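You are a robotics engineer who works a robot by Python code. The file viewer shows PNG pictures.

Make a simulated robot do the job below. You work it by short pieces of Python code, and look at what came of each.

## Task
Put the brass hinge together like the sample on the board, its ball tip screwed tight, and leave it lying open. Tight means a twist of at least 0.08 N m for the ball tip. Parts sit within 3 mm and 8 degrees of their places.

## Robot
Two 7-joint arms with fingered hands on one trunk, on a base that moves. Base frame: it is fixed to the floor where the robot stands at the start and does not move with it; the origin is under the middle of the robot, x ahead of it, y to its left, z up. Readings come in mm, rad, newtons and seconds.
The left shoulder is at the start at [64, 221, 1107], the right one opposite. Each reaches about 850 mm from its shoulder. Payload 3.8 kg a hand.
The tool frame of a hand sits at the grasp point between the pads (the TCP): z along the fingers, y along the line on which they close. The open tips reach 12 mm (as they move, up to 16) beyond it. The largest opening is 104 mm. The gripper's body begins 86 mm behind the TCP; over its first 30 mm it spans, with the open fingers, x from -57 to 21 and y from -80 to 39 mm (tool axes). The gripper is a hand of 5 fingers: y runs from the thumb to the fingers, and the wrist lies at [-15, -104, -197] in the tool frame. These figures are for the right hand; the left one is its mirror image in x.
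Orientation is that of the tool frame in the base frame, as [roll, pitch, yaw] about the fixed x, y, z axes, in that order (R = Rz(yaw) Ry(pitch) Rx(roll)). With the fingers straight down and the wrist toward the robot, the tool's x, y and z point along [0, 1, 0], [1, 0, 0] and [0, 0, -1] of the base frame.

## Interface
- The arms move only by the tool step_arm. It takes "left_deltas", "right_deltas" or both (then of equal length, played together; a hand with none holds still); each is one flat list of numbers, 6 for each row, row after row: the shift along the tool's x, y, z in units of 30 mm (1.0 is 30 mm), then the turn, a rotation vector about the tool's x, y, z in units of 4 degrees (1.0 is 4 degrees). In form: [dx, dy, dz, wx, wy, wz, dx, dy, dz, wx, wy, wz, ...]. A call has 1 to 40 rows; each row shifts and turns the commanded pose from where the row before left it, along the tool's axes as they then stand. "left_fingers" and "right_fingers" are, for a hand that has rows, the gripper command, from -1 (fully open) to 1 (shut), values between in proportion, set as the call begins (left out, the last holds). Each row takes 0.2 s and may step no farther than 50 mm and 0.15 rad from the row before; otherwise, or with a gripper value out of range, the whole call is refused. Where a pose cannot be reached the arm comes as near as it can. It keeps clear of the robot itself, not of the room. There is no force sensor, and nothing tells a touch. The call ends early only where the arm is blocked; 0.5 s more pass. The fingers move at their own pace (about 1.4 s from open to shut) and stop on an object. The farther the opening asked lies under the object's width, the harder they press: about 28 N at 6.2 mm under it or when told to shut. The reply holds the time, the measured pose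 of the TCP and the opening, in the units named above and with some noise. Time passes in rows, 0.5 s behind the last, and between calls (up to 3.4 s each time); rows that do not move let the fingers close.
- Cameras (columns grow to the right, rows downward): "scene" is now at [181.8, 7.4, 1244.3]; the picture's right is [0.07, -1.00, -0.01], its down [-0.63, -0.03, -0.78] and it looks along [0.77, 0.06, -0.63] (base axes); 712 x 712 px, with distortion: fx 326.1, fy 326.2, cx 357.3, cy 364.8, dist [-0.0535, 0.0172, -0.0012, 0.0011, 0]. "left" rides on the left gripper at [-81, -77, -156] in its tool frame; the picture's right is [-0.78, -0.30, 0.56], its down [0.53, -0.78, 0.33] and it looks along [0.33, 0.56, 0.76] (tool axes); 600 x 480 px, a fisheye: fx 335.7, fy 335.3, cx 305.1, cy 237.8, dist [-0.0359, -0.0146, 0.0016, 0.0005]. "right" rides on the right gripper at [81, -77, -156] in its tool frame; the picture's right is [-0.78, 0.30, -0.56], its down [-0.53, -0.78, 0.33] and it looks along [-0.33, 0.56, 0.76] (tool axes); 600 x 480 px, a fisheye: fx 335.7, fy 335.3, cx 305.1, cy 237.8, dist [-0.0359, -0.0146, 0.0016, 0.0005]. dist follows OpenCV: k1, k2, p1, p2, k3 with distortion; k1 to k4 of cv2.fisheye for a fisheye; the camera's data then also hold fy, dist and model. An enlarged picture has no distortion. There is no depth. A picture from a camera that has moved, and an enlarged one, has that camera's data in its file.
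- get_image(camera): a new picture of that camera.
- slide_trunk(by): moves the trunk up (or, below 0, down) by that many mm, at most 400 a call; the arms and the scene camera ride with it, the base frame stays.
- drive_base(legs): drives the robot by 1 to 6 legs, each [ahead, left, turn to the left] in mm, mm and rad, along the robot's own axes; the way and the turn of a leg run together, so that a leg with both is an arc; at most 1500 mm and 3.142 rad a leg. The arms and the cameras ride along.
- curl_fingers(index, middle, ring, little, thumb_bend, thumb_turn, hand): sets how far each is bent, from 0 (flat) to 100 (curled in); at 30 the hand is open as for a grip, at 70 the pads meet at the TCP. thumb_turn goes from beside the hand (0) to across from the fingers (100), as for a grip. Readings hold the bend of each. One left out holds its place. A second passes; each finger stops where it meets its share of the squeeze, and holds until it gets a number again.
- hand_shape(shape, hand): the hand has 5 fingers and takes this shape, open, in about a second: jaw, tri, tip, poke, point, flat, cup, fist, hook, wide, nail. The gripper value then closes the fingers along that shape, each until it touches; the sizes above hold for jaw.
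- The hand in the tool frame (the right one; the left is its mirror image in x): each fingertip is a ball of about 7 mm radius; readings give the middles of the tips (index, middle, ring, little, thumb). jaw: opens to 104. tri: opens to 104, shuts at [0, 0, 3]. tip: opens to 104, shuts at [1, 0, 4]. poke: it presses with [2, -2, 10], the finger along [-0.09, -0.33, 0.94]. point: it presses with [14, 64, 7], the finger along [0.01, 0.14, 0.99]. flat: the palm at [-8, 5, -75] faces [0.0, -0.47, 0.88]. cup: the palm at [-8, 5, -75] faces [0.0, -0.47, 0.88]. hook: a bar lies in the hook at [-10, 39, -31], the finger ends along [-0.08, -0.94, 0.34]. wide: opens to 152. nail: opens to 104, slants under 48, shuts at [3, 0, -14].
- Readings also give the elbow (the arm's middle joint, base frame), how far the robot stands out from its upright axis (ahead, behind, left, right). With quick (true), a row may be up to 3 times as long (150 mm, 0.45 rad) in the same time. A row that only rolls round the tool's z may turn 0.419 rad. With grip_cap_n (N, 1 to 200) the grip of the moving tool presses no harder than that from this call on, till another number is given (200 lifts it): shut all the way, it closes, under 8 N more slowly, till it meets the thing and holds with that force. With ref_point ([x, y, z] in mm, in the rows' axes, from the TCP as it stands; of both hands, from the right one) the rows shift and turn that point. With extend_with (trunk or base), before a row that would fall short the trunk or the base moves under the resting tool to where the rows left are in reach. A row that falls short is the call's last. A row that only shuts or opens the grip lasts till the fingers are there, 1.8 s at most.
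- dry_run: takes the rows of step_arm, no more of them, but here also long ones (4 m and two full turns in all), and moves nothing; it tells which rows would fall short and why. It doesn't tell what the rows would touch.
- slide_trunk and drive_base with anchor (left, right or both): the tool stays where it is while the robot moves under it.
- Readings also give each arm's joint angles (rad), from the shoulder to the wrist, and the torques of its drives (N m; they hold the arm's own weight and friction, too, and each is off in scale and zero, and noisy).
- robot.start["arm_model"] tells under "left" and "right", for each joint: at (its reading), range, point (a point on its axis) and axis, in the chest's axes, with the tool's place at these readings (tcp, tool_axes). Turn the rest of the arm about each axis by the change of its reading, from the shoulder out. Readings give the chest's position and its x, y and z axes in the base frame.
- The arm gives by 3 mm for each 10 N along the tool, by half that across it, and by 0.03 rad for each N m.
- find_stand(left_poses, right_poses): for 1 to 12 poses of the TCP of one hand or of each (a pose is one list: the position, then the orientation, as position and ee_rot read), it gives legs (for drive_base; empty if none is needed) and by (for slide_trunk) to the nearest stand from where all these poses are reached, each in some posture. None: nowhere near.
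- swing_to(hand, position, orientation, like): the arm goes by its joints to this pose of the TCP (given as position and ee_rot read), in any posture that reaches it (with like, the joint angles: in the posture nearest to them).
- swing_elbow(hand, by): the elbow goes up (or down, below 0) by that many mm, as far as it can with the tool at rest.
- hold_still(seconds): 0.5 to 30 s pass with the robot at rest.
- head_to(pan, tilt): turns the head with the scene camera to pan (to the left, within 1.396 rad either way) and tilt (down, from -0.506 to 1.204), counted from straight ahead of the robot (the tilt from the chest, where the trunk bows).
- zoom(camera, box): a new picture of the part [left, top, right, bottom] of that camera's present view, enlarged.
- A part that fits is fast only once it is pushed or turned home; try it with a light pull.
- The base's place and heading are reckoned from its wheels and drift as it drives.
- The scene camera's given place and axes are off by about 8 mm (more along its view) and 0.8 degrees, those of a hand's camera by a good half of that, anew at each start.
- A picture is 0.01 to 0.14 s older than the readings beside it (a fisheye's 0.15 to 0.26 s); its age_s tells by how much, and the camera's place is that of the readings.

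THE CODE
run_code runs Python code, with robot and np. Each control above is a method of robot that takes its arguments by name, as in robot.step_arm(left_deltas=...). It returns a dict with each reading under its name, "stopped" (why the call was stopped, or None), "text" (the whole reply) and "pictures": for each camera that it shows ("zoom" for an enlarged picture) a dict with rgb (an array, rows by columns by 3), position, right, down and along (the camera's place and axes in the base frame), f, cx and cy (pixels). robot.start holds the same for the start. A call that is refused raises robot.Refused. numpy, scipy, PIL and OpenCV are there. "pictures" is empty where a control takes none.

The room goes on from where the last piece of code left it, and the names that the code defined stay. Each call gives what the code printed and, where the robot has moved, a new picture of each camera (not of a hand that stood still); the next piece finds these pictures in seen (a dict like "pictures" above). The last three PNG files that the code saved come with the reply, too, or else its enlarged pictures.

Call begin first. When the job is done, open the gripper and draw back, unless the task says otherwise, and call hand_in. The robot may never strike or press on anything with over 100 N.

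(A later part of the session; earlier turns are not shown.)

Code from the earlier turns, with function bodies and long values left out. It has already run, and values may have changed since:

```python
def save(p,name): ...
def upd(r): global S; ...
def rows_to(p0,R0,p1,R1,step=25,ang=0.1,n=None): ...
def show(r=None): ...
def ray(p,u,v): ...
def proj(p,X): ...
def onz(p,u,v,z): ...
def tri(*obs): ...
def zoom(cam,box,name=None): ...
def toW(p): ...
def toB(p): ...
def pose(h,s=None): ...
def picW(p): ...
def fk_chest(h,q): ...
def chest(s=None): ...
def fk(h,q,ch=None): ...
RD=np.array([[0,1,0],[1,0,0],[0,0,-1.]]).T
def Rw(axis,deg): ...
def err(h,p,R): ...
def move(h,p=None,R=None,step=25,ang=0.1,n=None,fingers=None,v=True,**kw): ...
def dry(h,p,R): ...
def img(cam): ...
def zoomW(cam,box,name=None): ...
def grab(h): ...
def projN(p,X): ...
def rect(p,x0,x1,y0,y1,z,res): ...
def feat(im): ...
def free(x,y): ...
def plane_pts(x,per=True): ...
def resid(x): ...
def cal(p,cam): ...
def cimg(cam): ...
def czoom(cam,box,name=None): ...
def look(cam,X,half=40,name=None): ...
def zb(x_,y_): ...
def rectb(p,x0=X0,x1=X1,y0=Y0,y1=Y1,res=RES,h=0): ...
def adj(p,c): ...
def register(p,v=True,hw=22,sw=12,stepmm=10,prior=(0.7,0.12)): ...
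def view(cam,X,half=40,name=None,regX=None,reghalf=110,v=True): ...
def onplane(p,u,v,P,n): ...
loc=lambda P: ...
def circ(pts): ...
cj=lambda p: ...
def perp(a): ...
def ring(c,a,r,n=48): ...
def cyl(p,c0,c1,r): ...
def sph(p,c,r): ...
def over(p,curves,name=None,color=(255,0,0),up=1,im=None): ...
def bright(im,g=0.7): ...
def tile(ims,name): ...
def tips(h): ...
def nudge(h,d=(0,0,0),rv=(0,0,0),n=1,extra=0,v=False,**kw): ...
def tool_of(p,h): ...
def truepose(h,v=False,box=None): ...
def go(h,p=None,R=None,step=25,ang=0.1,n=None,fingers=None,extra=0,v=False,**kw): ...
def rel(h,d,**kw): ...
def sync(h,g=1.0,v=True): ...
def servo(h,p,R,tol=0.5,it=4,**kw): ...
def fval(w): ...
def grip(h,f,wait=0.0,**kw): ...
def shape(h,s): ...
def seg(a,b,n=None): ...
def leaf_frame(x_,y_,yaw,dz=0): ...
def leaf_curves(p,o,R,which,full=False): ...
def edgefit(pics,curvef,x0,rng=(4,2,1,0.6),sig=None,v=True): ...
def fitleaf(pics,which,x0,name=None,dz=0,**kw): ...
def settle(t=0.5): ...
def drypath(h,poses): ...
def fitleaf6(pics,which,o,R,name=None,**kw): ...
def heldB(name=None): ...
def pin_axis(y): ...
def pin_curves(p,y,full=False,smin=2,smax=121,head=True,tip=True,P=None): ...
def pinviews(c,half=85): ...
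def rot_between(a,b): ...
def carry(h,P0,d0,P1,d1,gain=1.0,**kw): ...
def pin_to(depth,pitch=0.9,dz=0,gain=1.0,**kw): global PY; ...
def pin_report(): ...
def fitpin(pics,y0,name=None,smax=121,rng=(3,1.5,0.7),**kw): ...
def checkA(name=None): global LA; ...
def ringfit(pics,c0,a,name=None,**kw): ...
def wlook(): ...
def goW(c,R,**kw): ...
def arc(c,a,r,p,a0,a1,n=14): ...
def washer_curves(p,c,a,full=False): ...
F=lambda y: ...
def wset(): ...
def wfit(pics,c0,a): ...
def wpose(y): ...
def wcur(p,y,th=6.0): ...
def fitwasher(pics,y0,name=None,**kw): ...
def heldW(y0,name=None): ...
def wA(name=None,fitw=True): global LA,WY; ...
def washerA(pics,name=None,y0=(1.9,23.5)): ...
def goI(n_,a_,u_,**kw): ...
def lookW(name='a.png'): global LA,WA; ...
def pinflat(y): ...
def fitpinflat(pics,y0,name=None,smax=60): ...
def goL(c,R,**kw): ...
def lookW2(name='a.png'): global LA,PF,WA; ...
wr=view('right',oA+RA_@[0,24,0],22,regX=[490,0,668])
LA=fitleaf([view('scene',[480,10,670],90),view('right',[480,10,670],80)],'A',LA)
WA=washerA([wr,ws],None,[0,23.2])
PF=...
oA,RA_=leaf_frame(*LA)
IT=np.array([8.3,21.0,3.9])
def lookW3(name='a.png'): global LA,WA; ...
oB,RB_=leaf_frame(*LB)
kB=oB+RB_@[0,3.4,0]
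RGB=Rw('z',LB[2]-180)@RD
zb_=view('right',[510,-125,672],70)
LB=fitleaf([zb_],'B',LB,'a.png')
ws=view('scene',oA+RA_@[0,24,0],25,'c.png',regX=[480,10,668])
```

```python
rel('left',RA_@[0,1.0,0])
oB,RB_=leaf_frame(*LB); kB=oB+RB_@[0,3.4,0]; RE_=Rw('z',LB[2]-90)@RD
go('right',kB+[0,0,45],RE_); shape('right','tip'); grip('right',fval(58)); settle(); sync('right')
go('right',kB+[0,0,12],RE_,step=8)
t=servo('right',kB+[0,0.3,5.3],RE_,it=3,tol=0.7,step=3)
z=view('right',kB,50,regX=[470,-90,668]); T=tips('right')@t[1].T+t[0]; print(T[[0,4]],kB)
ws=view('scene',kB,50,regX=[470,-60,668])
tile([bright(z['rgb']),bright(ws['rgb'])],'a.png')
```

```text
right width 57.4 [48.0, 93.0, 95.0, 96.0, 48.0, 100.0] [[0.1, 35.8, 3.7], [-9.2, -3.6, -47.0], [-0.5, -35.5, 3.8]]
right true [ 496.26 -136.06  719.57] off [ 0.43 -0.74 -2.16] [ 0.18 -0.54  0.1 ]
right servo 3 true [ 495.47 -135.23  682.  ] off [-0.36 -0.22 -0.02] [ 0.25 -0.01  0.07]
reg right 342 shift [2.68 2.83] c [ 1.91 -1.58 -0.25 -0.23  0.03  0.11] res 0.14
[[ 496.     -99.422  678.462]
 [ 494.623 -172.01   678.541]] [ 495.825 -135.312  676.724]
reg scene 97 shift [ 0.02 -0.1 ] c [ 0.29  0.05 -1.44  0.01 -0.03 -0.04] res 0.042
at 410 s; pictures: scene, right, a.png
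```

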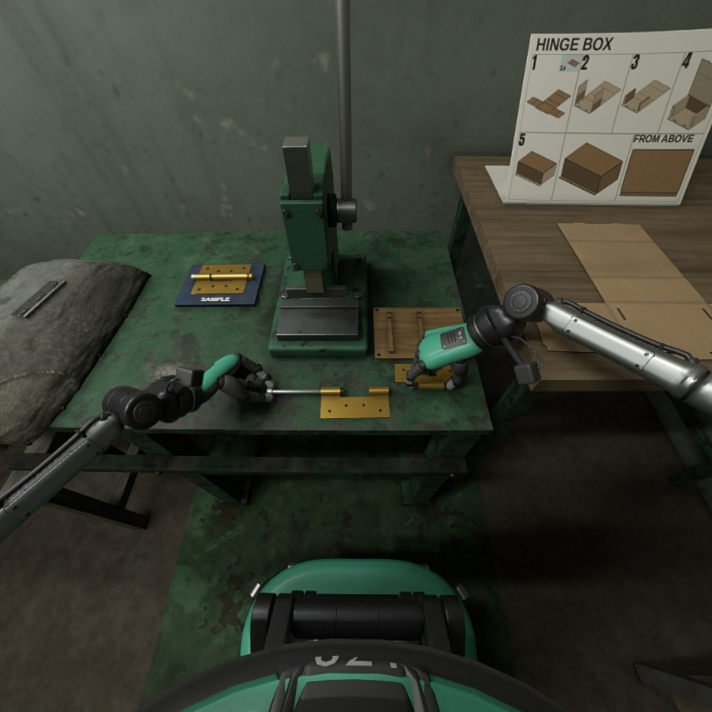

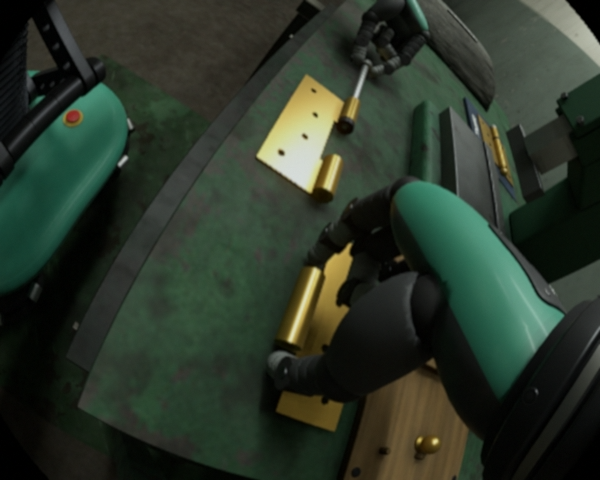

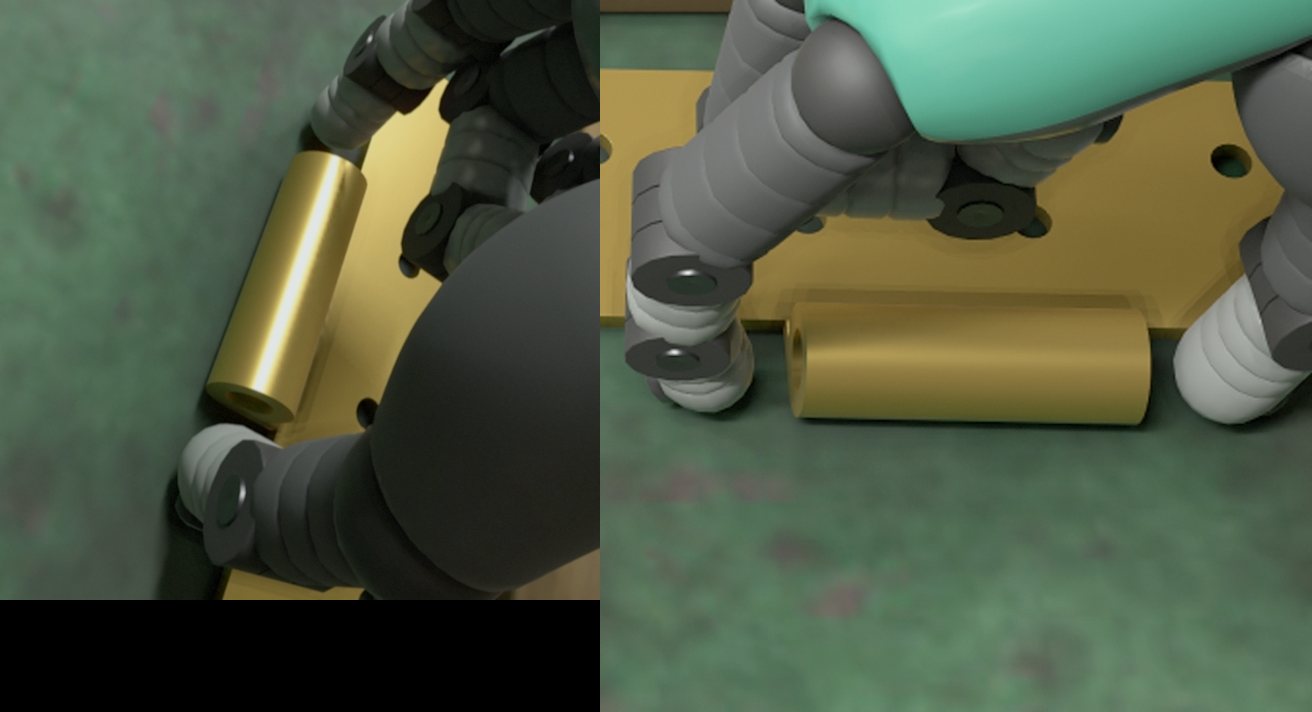

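```python
grip('right',1,grip_cap_n=12,wait=0.5)
oA,RA_=leaf_frame(*LA)
def fitB(name=None,rng=(3,1.5,.6)):
    global LB
    oB,RB_=leaf_frame(*LB); c=oB+RB_@[-20,0,0]
    ps=[view('scene',c,80,regX=[480,c[1],668],v=False),view('right',c,70,regX=[480,c[1]+20,668],v=False),view('left',c,70,regX=[490,110,668],v=False)]
    LB=fitleaf(ps,'B',LB,name,rng=rng); return ps
fitB(); print(sync('right')[0][0])
def slideB(n_,a_,yaw,**kw):
    "move the held leaf so its knuckle centre is at (n_,a_) in the first leaf's frame"
    global LB
    oA,RA_=leaf_frame(*LA); oB,RB_=leaf_frame(*LB); k0=oB+RB_@[0,3.4,0]; k1=oA+RA_@[n_,a_,0]; k1[2]=zb(*k1[:2])+8
    R1=Rw('z',LA[2]+180+yaw); carry('right',k0,RB_[:,1],k1,R1[:,1],**kw)
    o=k1-R1@[0,3.4,0]; LB=np.array([o[0],o[1],LA[2]+180+yaw])
def Brep():
    oA,RA_=leaf_frame(*LA); oB,RB_=leaf_frame(*LB); l=RA_.T@(oB+RB_@[0,-20,0]-oA); r=RA_.T@(oB+RB_@[0,26.8,0]-oA)
    print('B left end n %.2f clear %.2f | right end n %.2f clear %.2f | yaw %.2f'%(l[0],20.85-l[1],r[0],r[1]+26.85,LB[2]-180-LA[2]),'A',np.round(LA,2))
slideB(18,-135,0,step=4); settle(); fitB(); Brep()
slideB(20,-85,0,step=10); settle(); fitB('a.png'); Brep()
```

```text
right width 39.4 [55.0, 100.0, 100.0, 100.0, 55.0, 100.0] [[0.3, 24.5, 3.8], [-8.8, -3.0, -57.6], [0.1, -29.0, 3.1]]
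fit [ 495.   -132.56  179.69] n 445 inl 0.68
right true [ 495.44 -135.22  681.59] off [-0.13 -0.05 -0.42] [ 0.14  0.06 -0.02]
[ 495.444 -135.222  681.588]
fit [ 503.78 -123.44  181.47] n 446 inl 0.65
B left end n 17.89 clear 132.50 | right end n 18.00 clear -131.60 | yaw 0.13 A [482.77   7.75   1.34]
fit [504.24 -73.85 181.48] n 435 inl 0.67
B left end n 19.50 clear 82.93 | right end n 19.62 clear -82.03 | yaw 0.14 A [482.77   7.75   1.34]
at 416 s; pictures: scene, right, a.png
```

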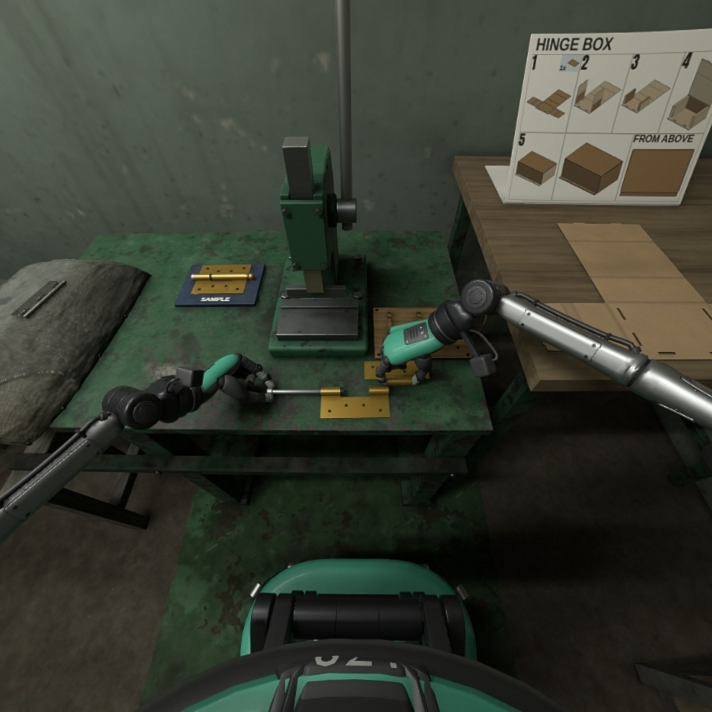

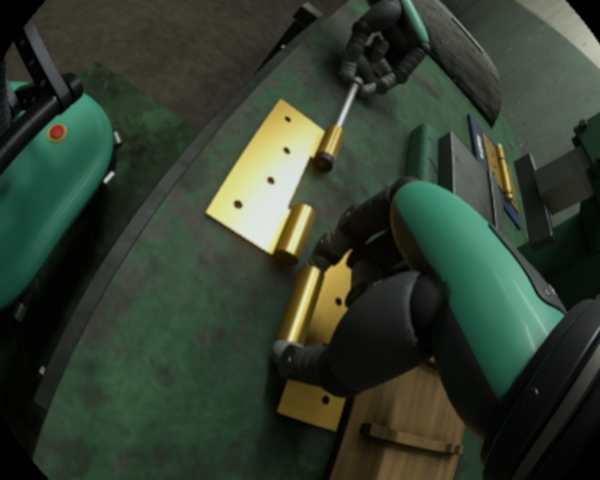

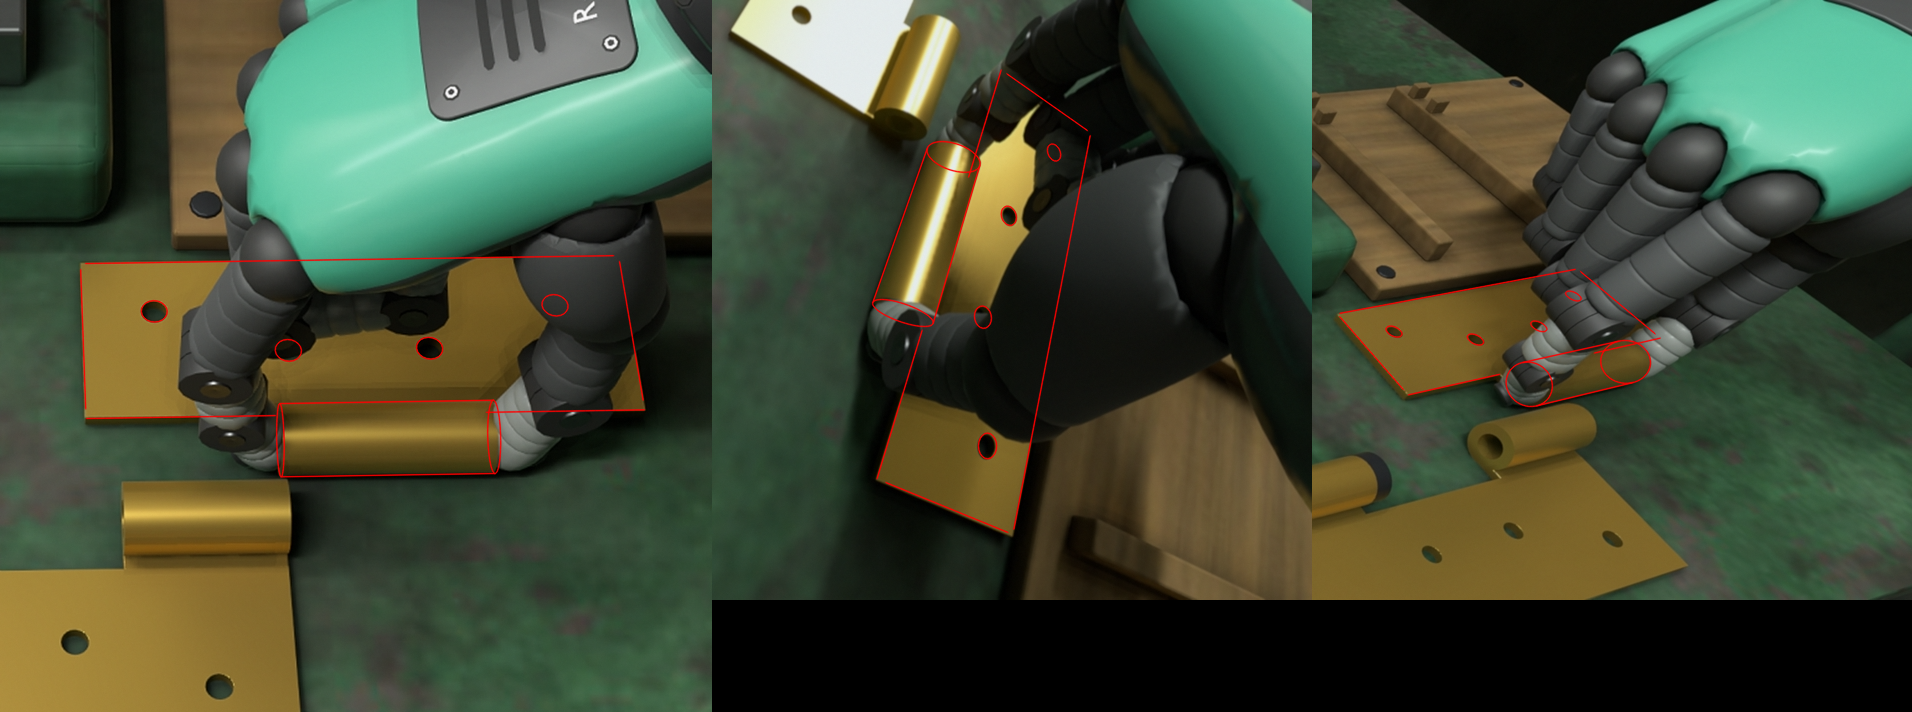

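```python
def fitAB(name=None,rng=(2,1,.5)):
    global LA,LB
    c=leaf_frame(*LA)[0]
    ps=[view('scene',c,80,regX=[480,c[1]-30,668],v=False),view('right',c,75,regX=[480,c[1]+20,668],v=False),view('left',c,75,regX=[490,110,668],v=False)]
    LA=fitleaf(ps,'A',LA,rng=rng,v=False); LB=fitleaf(ps,'B',LB,rng=rng,v=False); Brep()
    if name: tile([over(p,leaf_curves(p,*leaf_frame(*LA),'A',True)+leaf_curves(p,*leaf_frame(*LB),'B',True)) for p in ps],name)
    return ps
slideB(20,-3,0,step=10); settle(); fitAB(rng=(3,1.5,.6))
for i in range(3):
    slideB(18.3,-3.0,0,step=2,gain=0.9); settle(); ps=fitAB('a.png')
    oA,RA_=leaf_frame(*LA); oB,RB_=leaf_frame(*LB); k=RA_.T@(oB+RB_@[0,3.4,0]-oA)
    if abs(k[1]+3)<0.3: break
```

```text
B left end n 21.13 clear 0.77 | right end n 20.68 clear 0.13 | yaw -0.55 A [482.81   7.61   1.44]
B left end n 18.78 clear 0.52 | right end n 18.95 clear 0.38 | yaw 0.22 A [482.8    7.57   1.43]
at 420 s; pictures: scene, right, a.png
```

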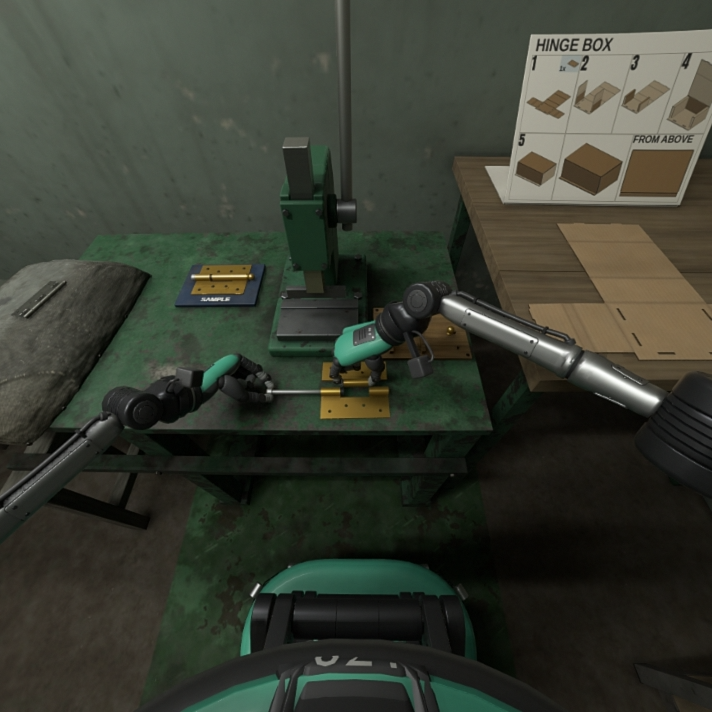

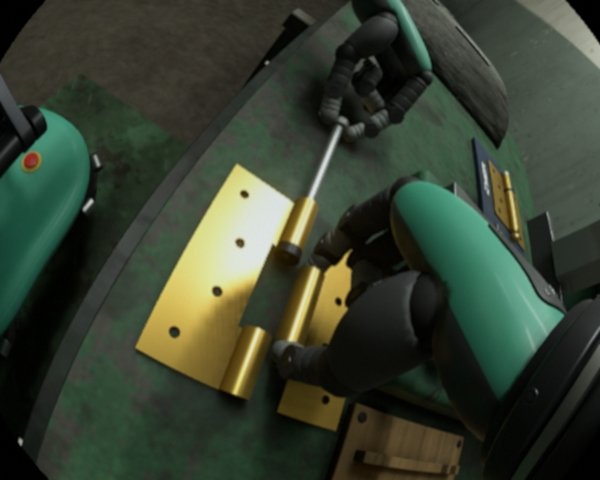

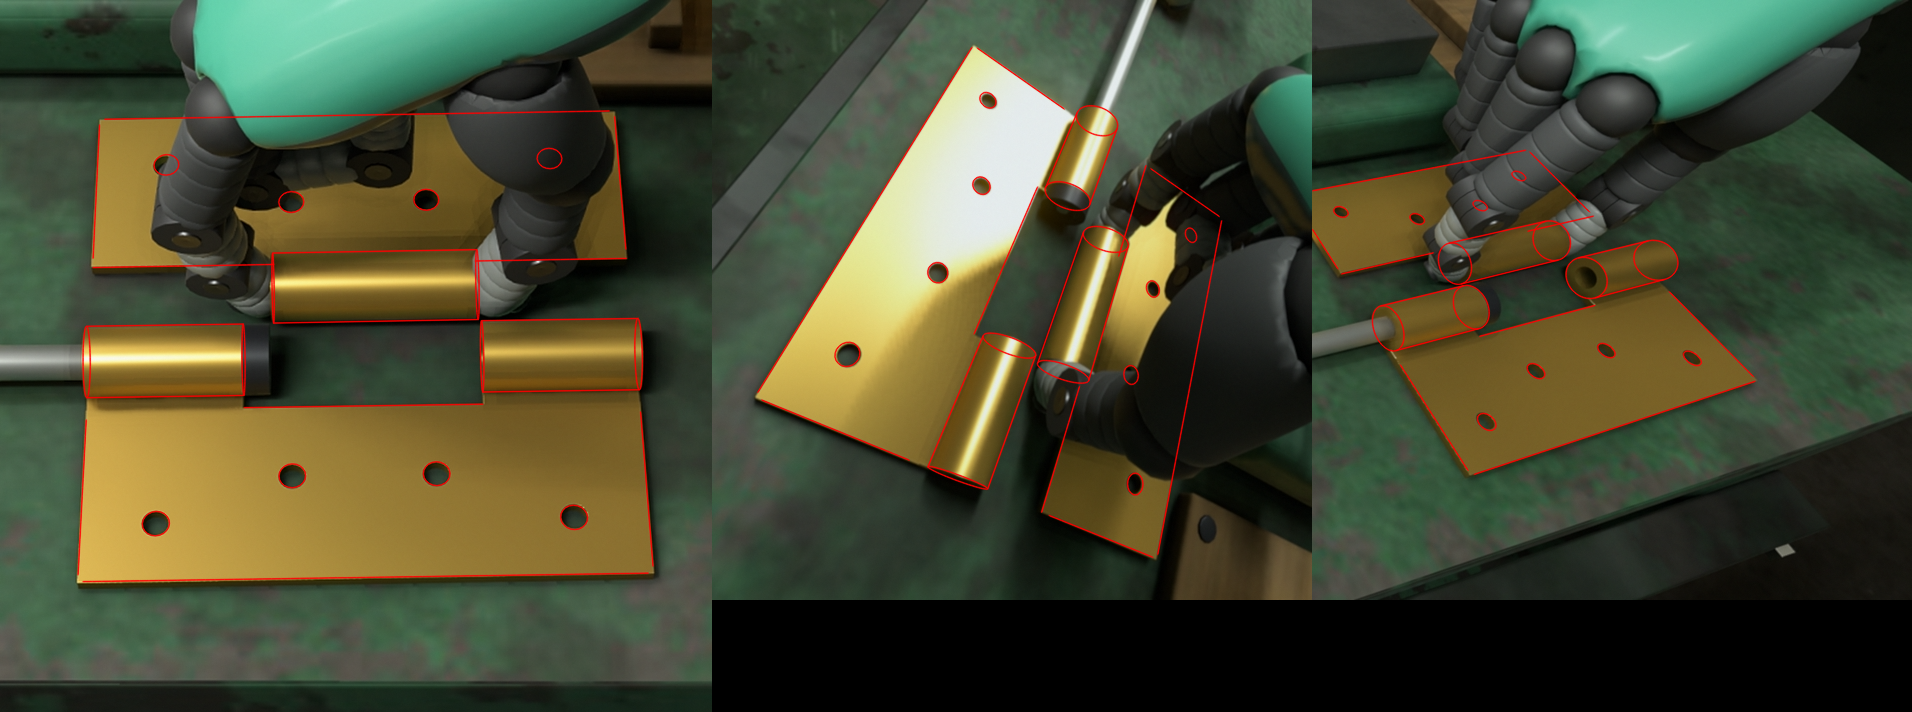

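```python
grip('right',fval(56),wait=0.5); rel('right',[0,0,35],step=7)
oB,RB_=leaf_frame(*LB); kB=oB+RB_@[0,3.4,0]; RGB=Rw('z',LB[2]-180)@RD
go('right',kB+[0,-60,60],RGB); shape('right','tri'); grip('right',fval(27)); settle()
ps=fitAB(); oA,RA_=leaf_frame(*LA)
wr=view('right',oA+RA_@[0,24,0],22,regX=[490,0,668]); ws=view('scene',oA+RA_@[8,0,0],36,regX=[480,10,668])
WA=washerA([wr,ws],None,[-2,23.7])
PF=fitpinflat([view('left',[*PF[:2],676],40,regX=[490,110,668]),view('scene',[480,PF[1]-20,677],50,regX=[490,230,668],v=False)],PF,smax=30)
tile([bright(wr['rgb']),bright(ws['rgb'])],'a.png')
```

```text
right width 57.0 [48.0, 93.0, 95.0, 97.0, 48.0, 100.0] [[-0.2, 34.8, 4.2], [-8.5, -4.1, -47.0], [-0.4, -36.2, 3.1]]
right width 27.1 [60.0, 60.0, 95.0, 96.0, 60.0, 100.0] [[9.2, 20.7, 3.3], [-8.0, 20.5, 3.8], [-0.5, -21.2, 2.4]]
B left end n 18.94 clear 0.21 | right end n 18.95 clear 0.69 | yaw 0.01 A [482.76   7.48   1.41]
reg right 175 shift [-0.22  1.48] c [-1.53 -1.25 -0.47 -0.14  0.11  0.1 ] res 0.112
reg scene 37 shift [ 0.11 -0.01] c [ 0.08 -0.17 -0.49 -0.   -0.   -0.  ] res 0.061
washer side -2.19 gap 0.06
reg left 149 shift [0.48 0.37] c [-1.03 -0.31 -0.5   0.01  0.08 -0.  ] res 0.085
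pin head [480.27 161.12   1.03] side 1.29 tip beyond inner face 4.50 head gap 91.55
at 430 s; pictures: scene, right, a.png
```

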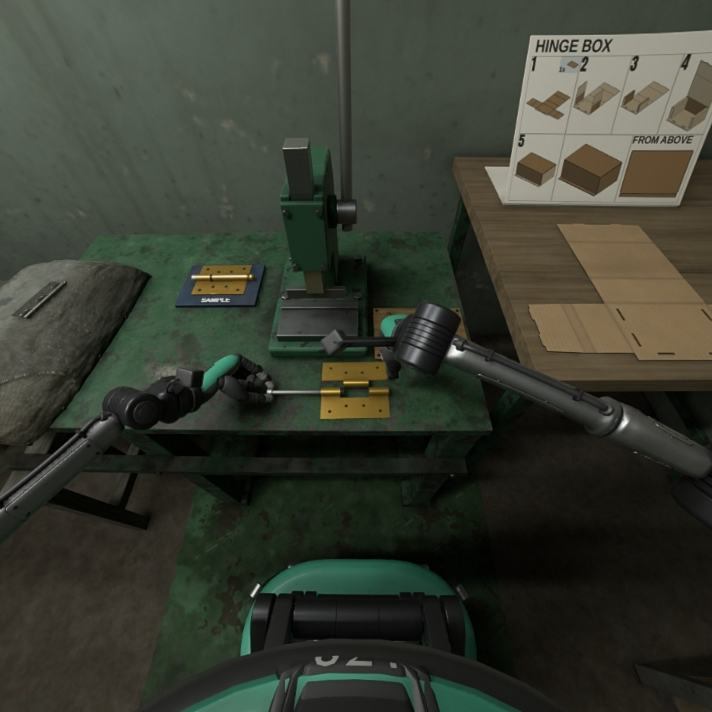

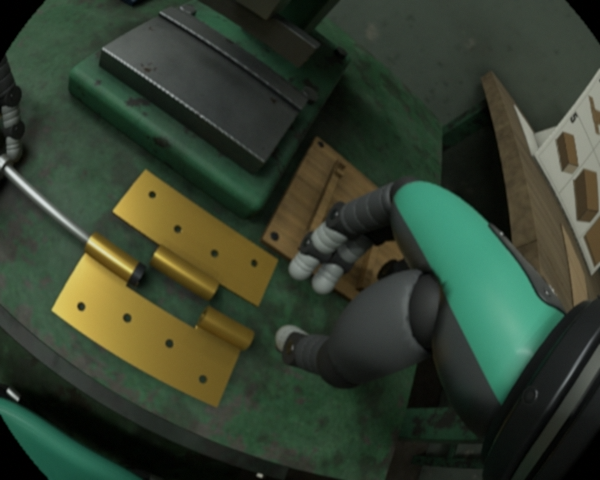

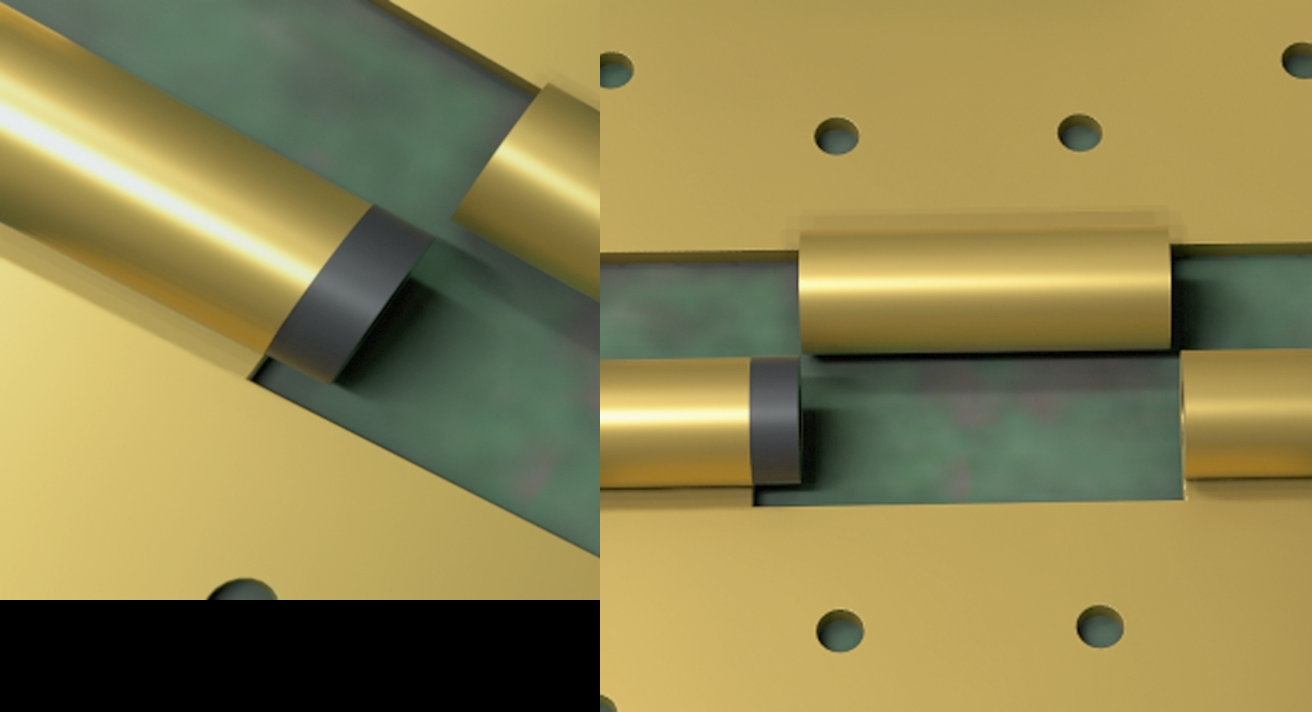

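```python
oB,RB_=leaf_frame(*LB); kB=oB+RB_@[0,3.4,0]
go('right',kB+[0.4,0,32],RGB); settle(); sync('right')
go('right',kB+[0.4,0,12],RGB,step=7)
t=servo('right',kB+[0.4,0,7.7],RGB,it=3,tol=0.6,step=3)
grip('right',1,grip_cap_n=10,wait=0.5)
ps=fitAB('a.png')
def ends(name='b.png'):
    oA,RA_=leaf_frame(*LA)
    a=look('right',oA+RA_@[8,20,0],18); b=look('left',oA+RA_@[8,20,0],18); c=look('scene',oA+RA_@[8,-3,0],36)
    tile([bright(p['rgb']) for p in(a,b,c)],name)
ends()
```

```text
right true [502.75   2.64 708.78] off [ 0.58 -2.55  0.33] [-0.04  0.23 -0.05]
right servo 2 true [502.72   5.54 684.29] off [0.55 0.35 0.14] [-0.02 -0.39 -0.01]
right width 10.1 [68.0, 67.0, 99.0, 100.0, 65.0, 100.0] [[9.0, 10.8, 2.6], [-9.0, 9.9, 2.9], [-0.2, -13.4, 3.7]]
B left end n 19.00 clear 0.08 | right end n 18.82 clear 0.82 | yaw -0.21 A [482.76   7.52   1.4 ]
at 437 s; pictures: scene, right, a.png, b.png
```

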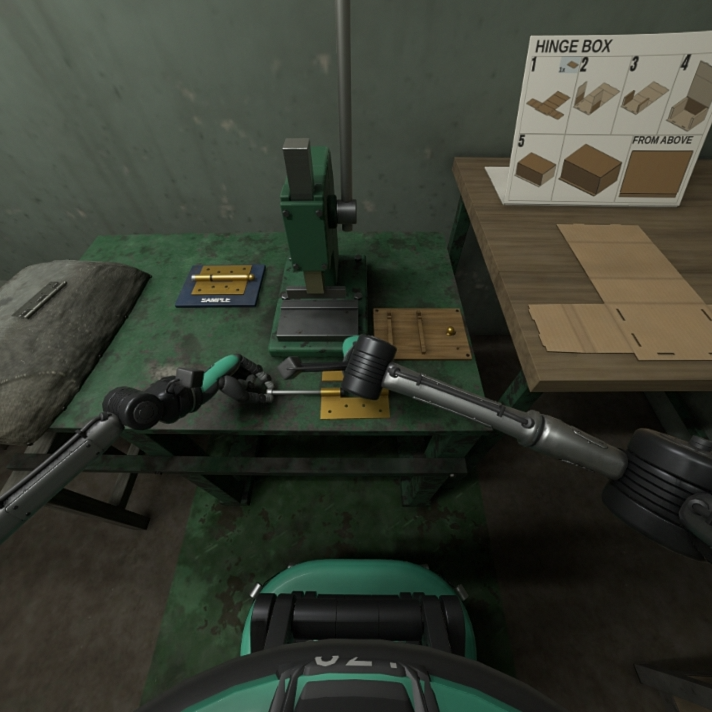

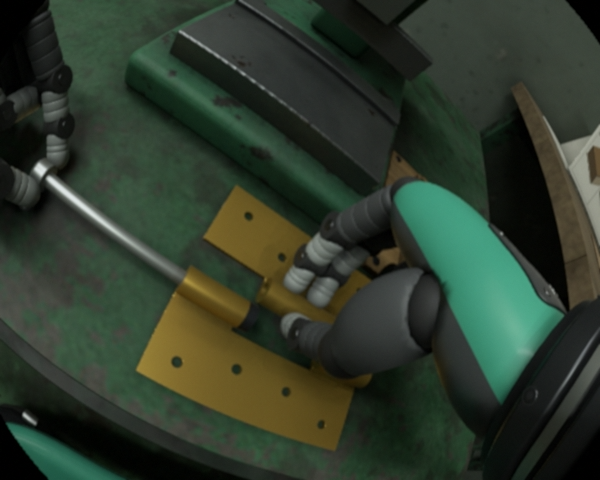

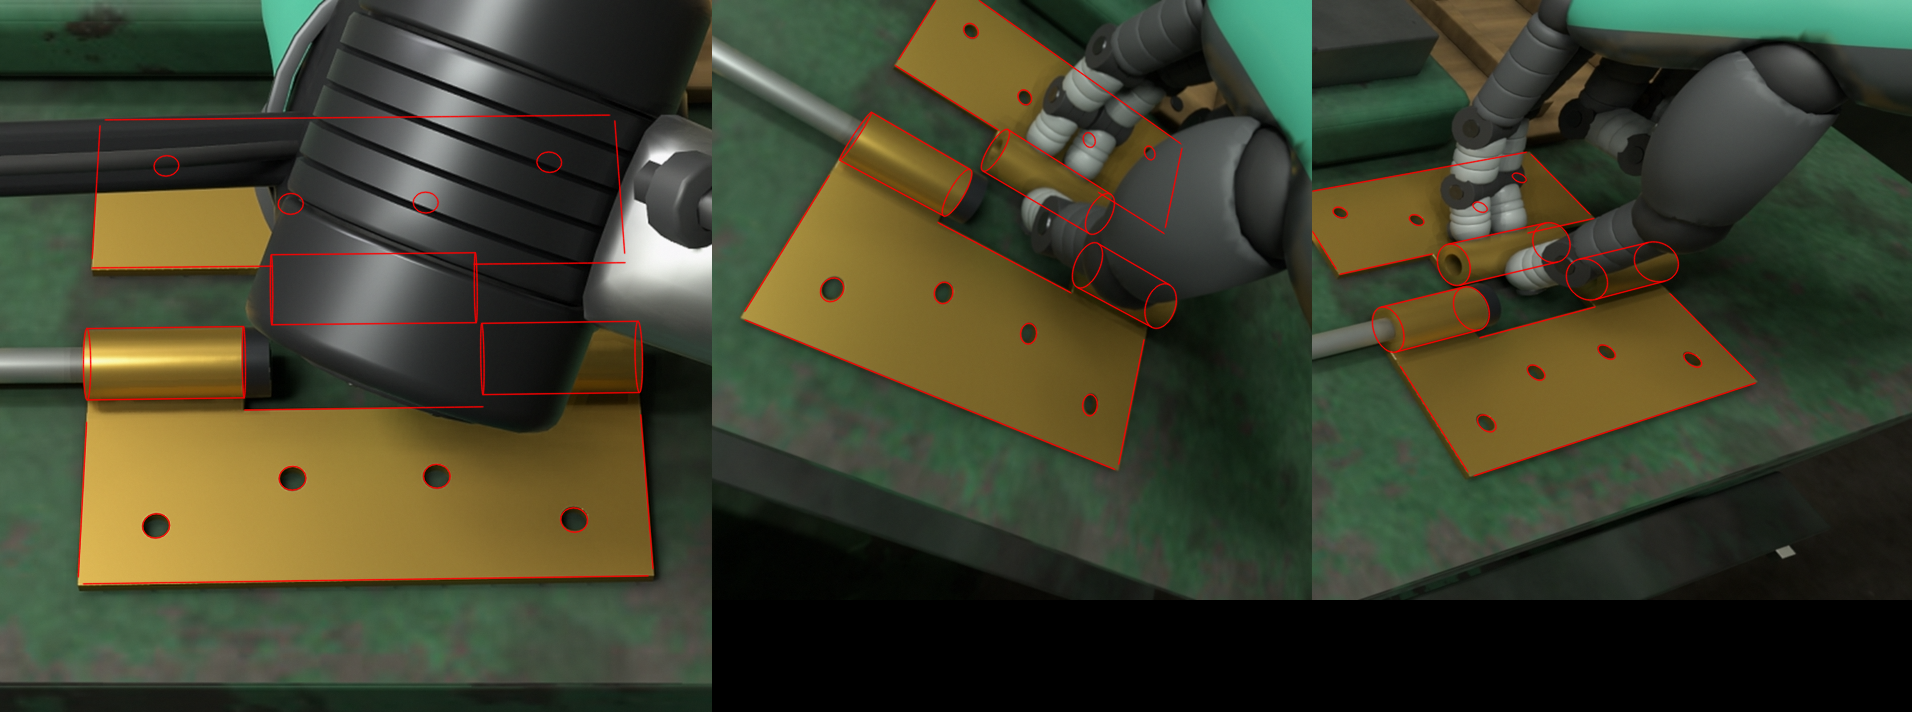

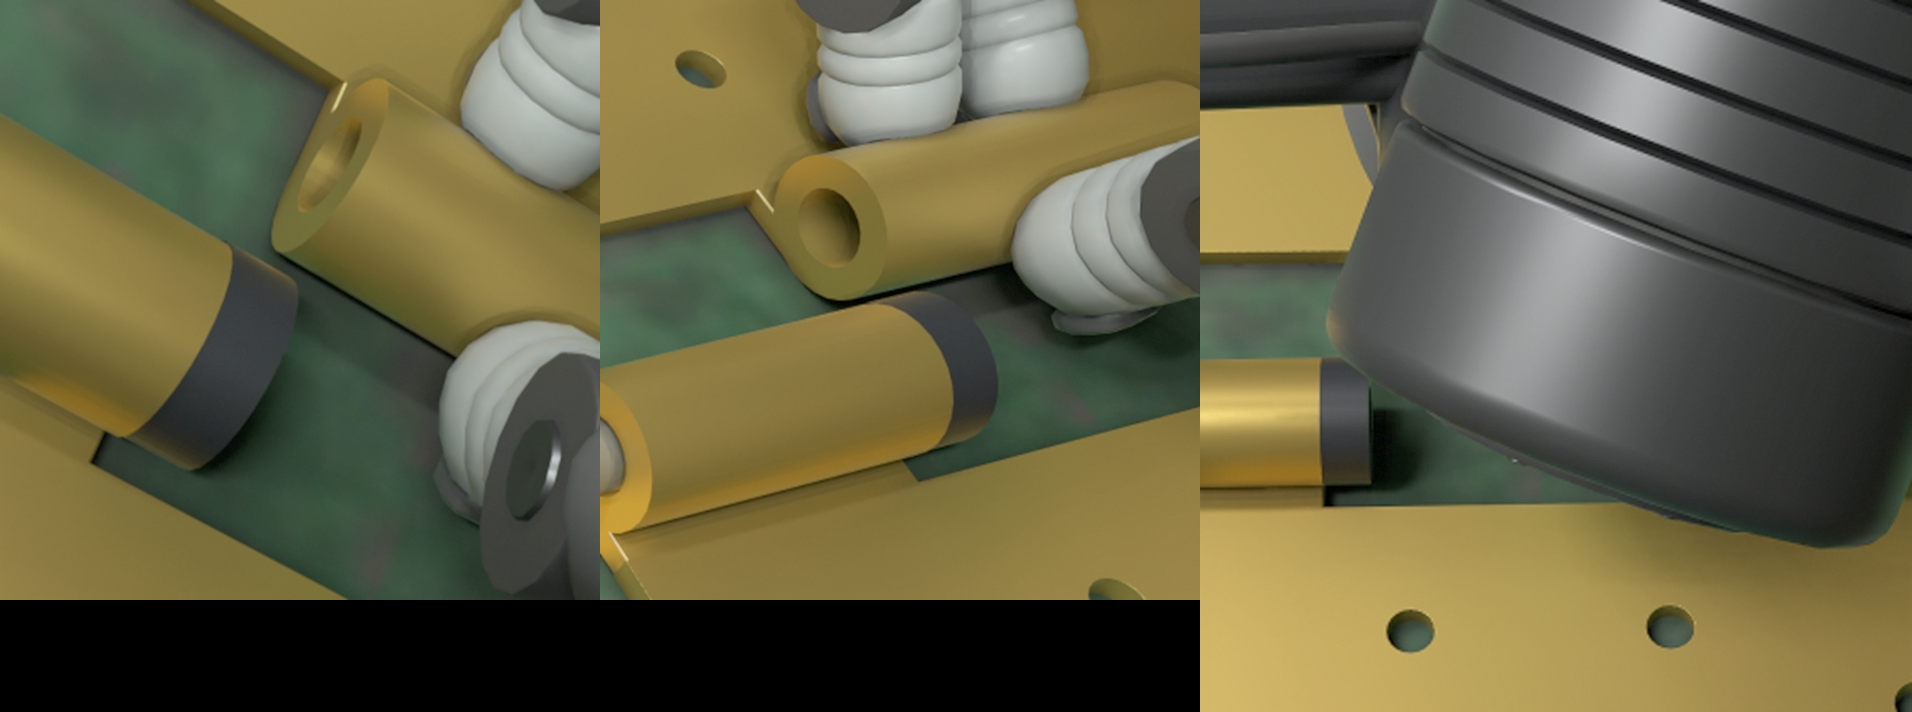

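```python
def fitAB(name=None,rng=(2,1,.5)):
    global LA,LB
    c=leaf_frame(*LA)[0]
    ps=[view('right',c+[5,10,0],75,regX=[480,c[1]+50,668],v=False),view('left',c+[5,0,0],72,regX=[490,110,668],v=False)]
    LA=fitleaf(ps,'A',LA,rng=rng,v=False); LB=fitleaf(ps,'B',LB,rng=rng,v=False); Brep()
    if name: tile([over(p,leaf_curves(p,*leaf_frame(*LA),'A',True)+leaf_curves(p,*leaf_frame(*LB),'B',True)) for p in ps],name)
    oA,RA_=leaf_frame(*LA); oB,RB_=leaf_frame(*LB); return RA_.T@(oB+RB_@[0,3.4,0]-oA)
for i in range(5):
    slideB(17.0,-3.1,0,step=1.5,gain=0.85); settle(); k=fitAB()
    if abs(k[1]+3.1)<0.25 and k[0]<17.6: break
ends()
```

```text
B left end n 18.14 clear 0.04 | right end n 17.68 clear 0.86 | yaw -0.56 A [482.82   7.57   1.41]
B left end n 17.01 clear 0.93 | right end n 16.88 clear -0.03 | yaw -0.16 A [482.83   7.55   1.4 ]
B left end n 16.99 clear 0.89 | right end n 16.76 clear 0.01 | yaw -0.28 A [482.82   7.56   1.41]
B left end n 17.02 clear 0.95 | right end n 16.85 clear -0.05 | yaw -0.22 A [482.79   7.52   1.39]
B left end n 16.57 clear 0.98 | right end n 16.14 clear -0.08 | yaw -0.53 A [482.82   7.52   1.4 ]
at 442 s; pictures: scene, b.png
```

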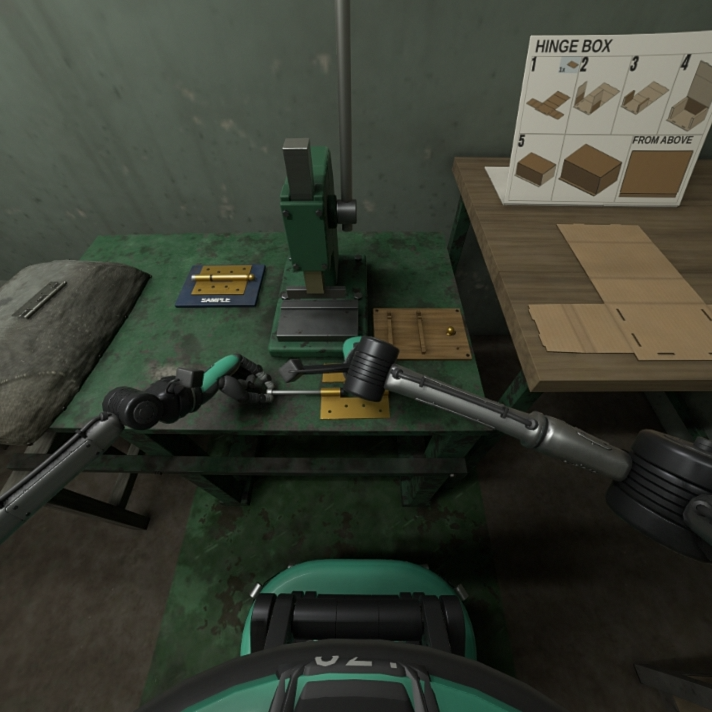

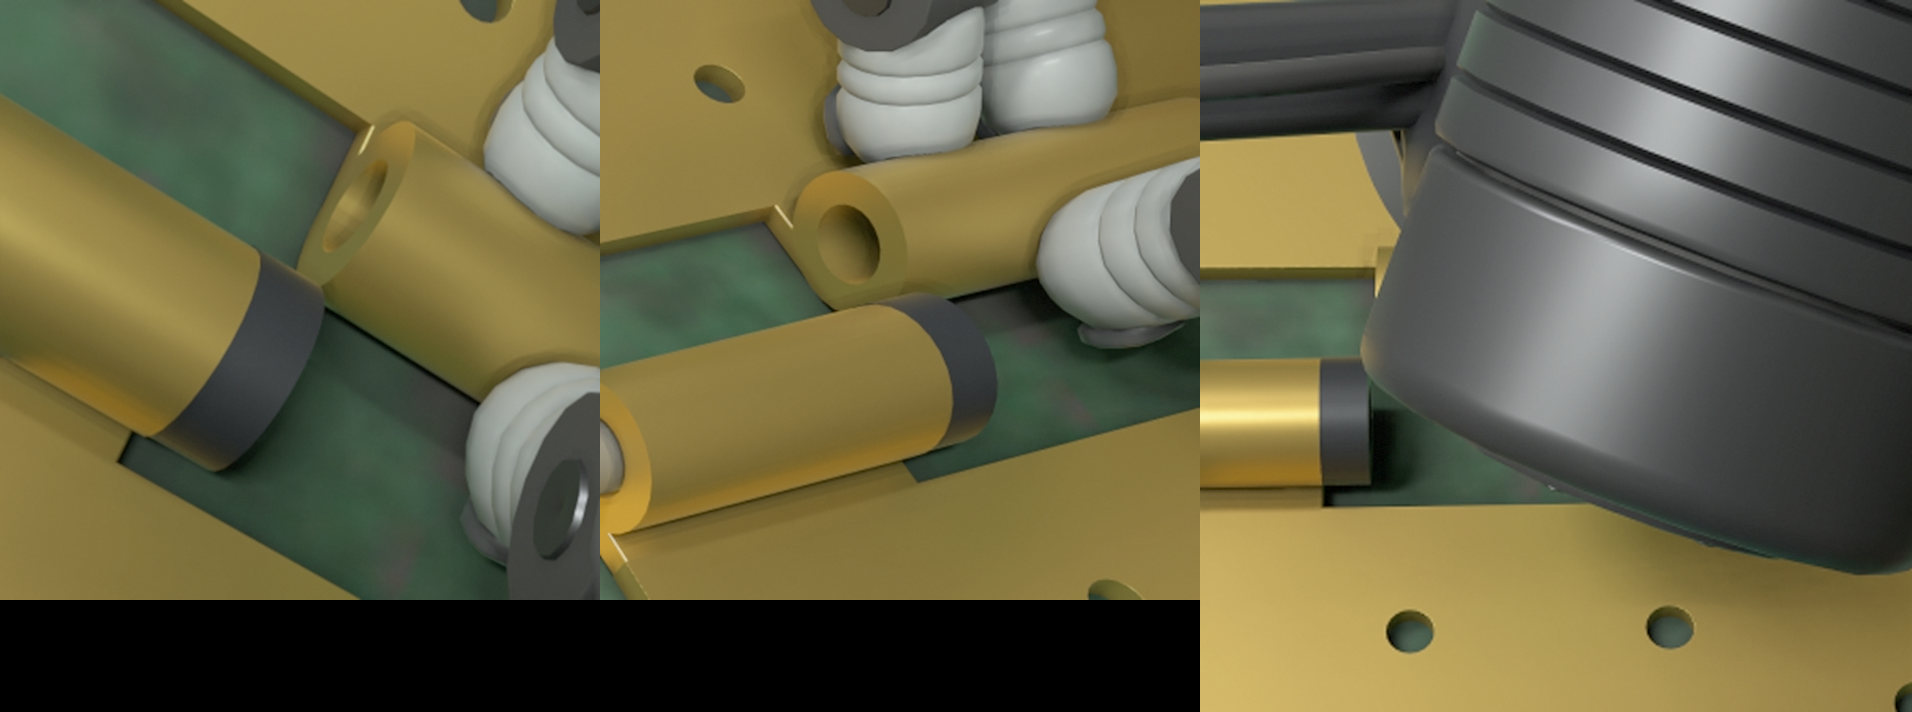

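```python
oA,RA_=leaf_frame(*LA)
rel('right',RA_@[-3.5,0,0],step=1.2); settle(); LB[0]-=3.3; k=fitAB(rng=(3,1.5,.5)); ends()
```

```text
B left end n 13.58 clear 0.61 | right end n 12.40 clear 0.30 | yaw -1.44 A [482.73   7.53   1.38]
at 443 s; pictures: scene, right, b.png
```

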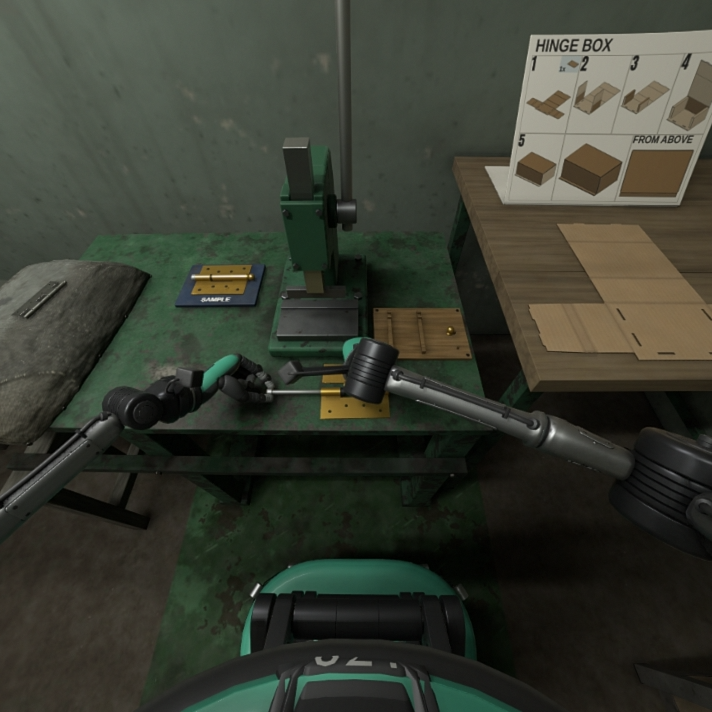

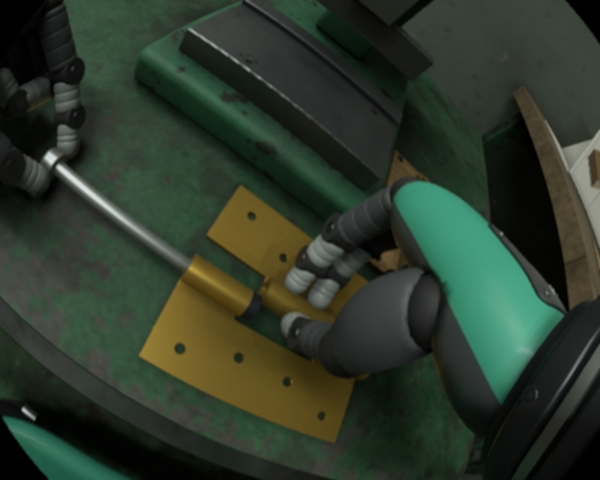

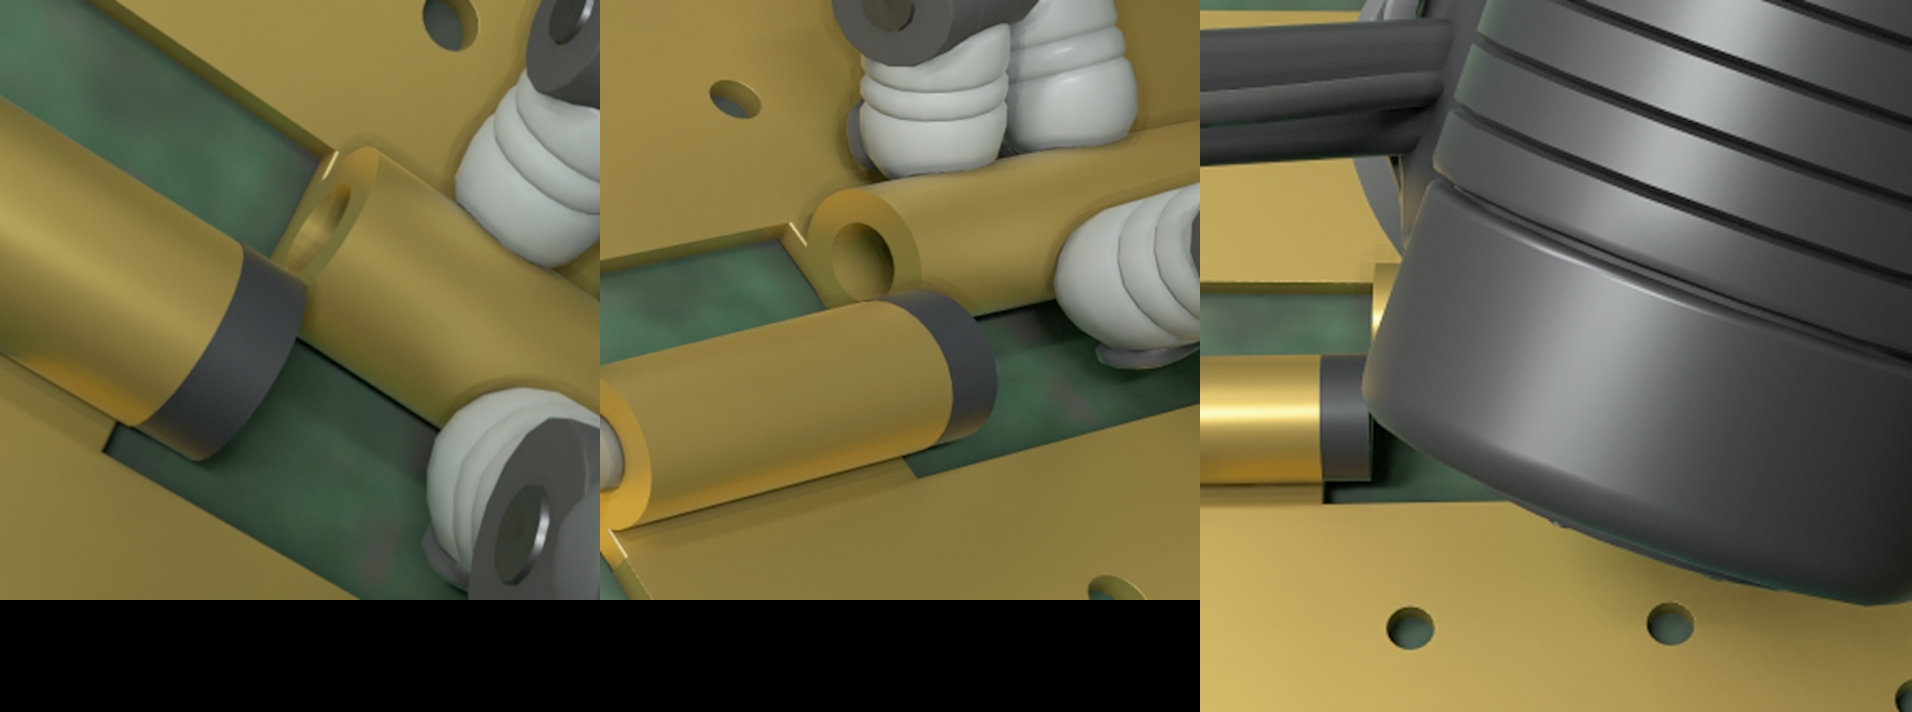

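```python
slideB(6.5,-3.1,0,step=1.5); settle(); k=fitAB(rng=(3,1.5,.5))
slideB(0.3,-3.1,0,step=1.5); settle(); k=fitAB('a.png',rng=(3,1.5,.5)); ends()
```

```text
B left end n 7.55 clear 0.84 | right end n 7.04 clear 0.07 | yaw -0.62 A [482.78   7.46   1.37]
B left end n -0.16 clear 0.96 | right end n 1.38 clear -0.04 | yaw 1.88 A [482.73   7.4    1.33]
at 447 s; pictures: scene, right, a.png, b.png
```

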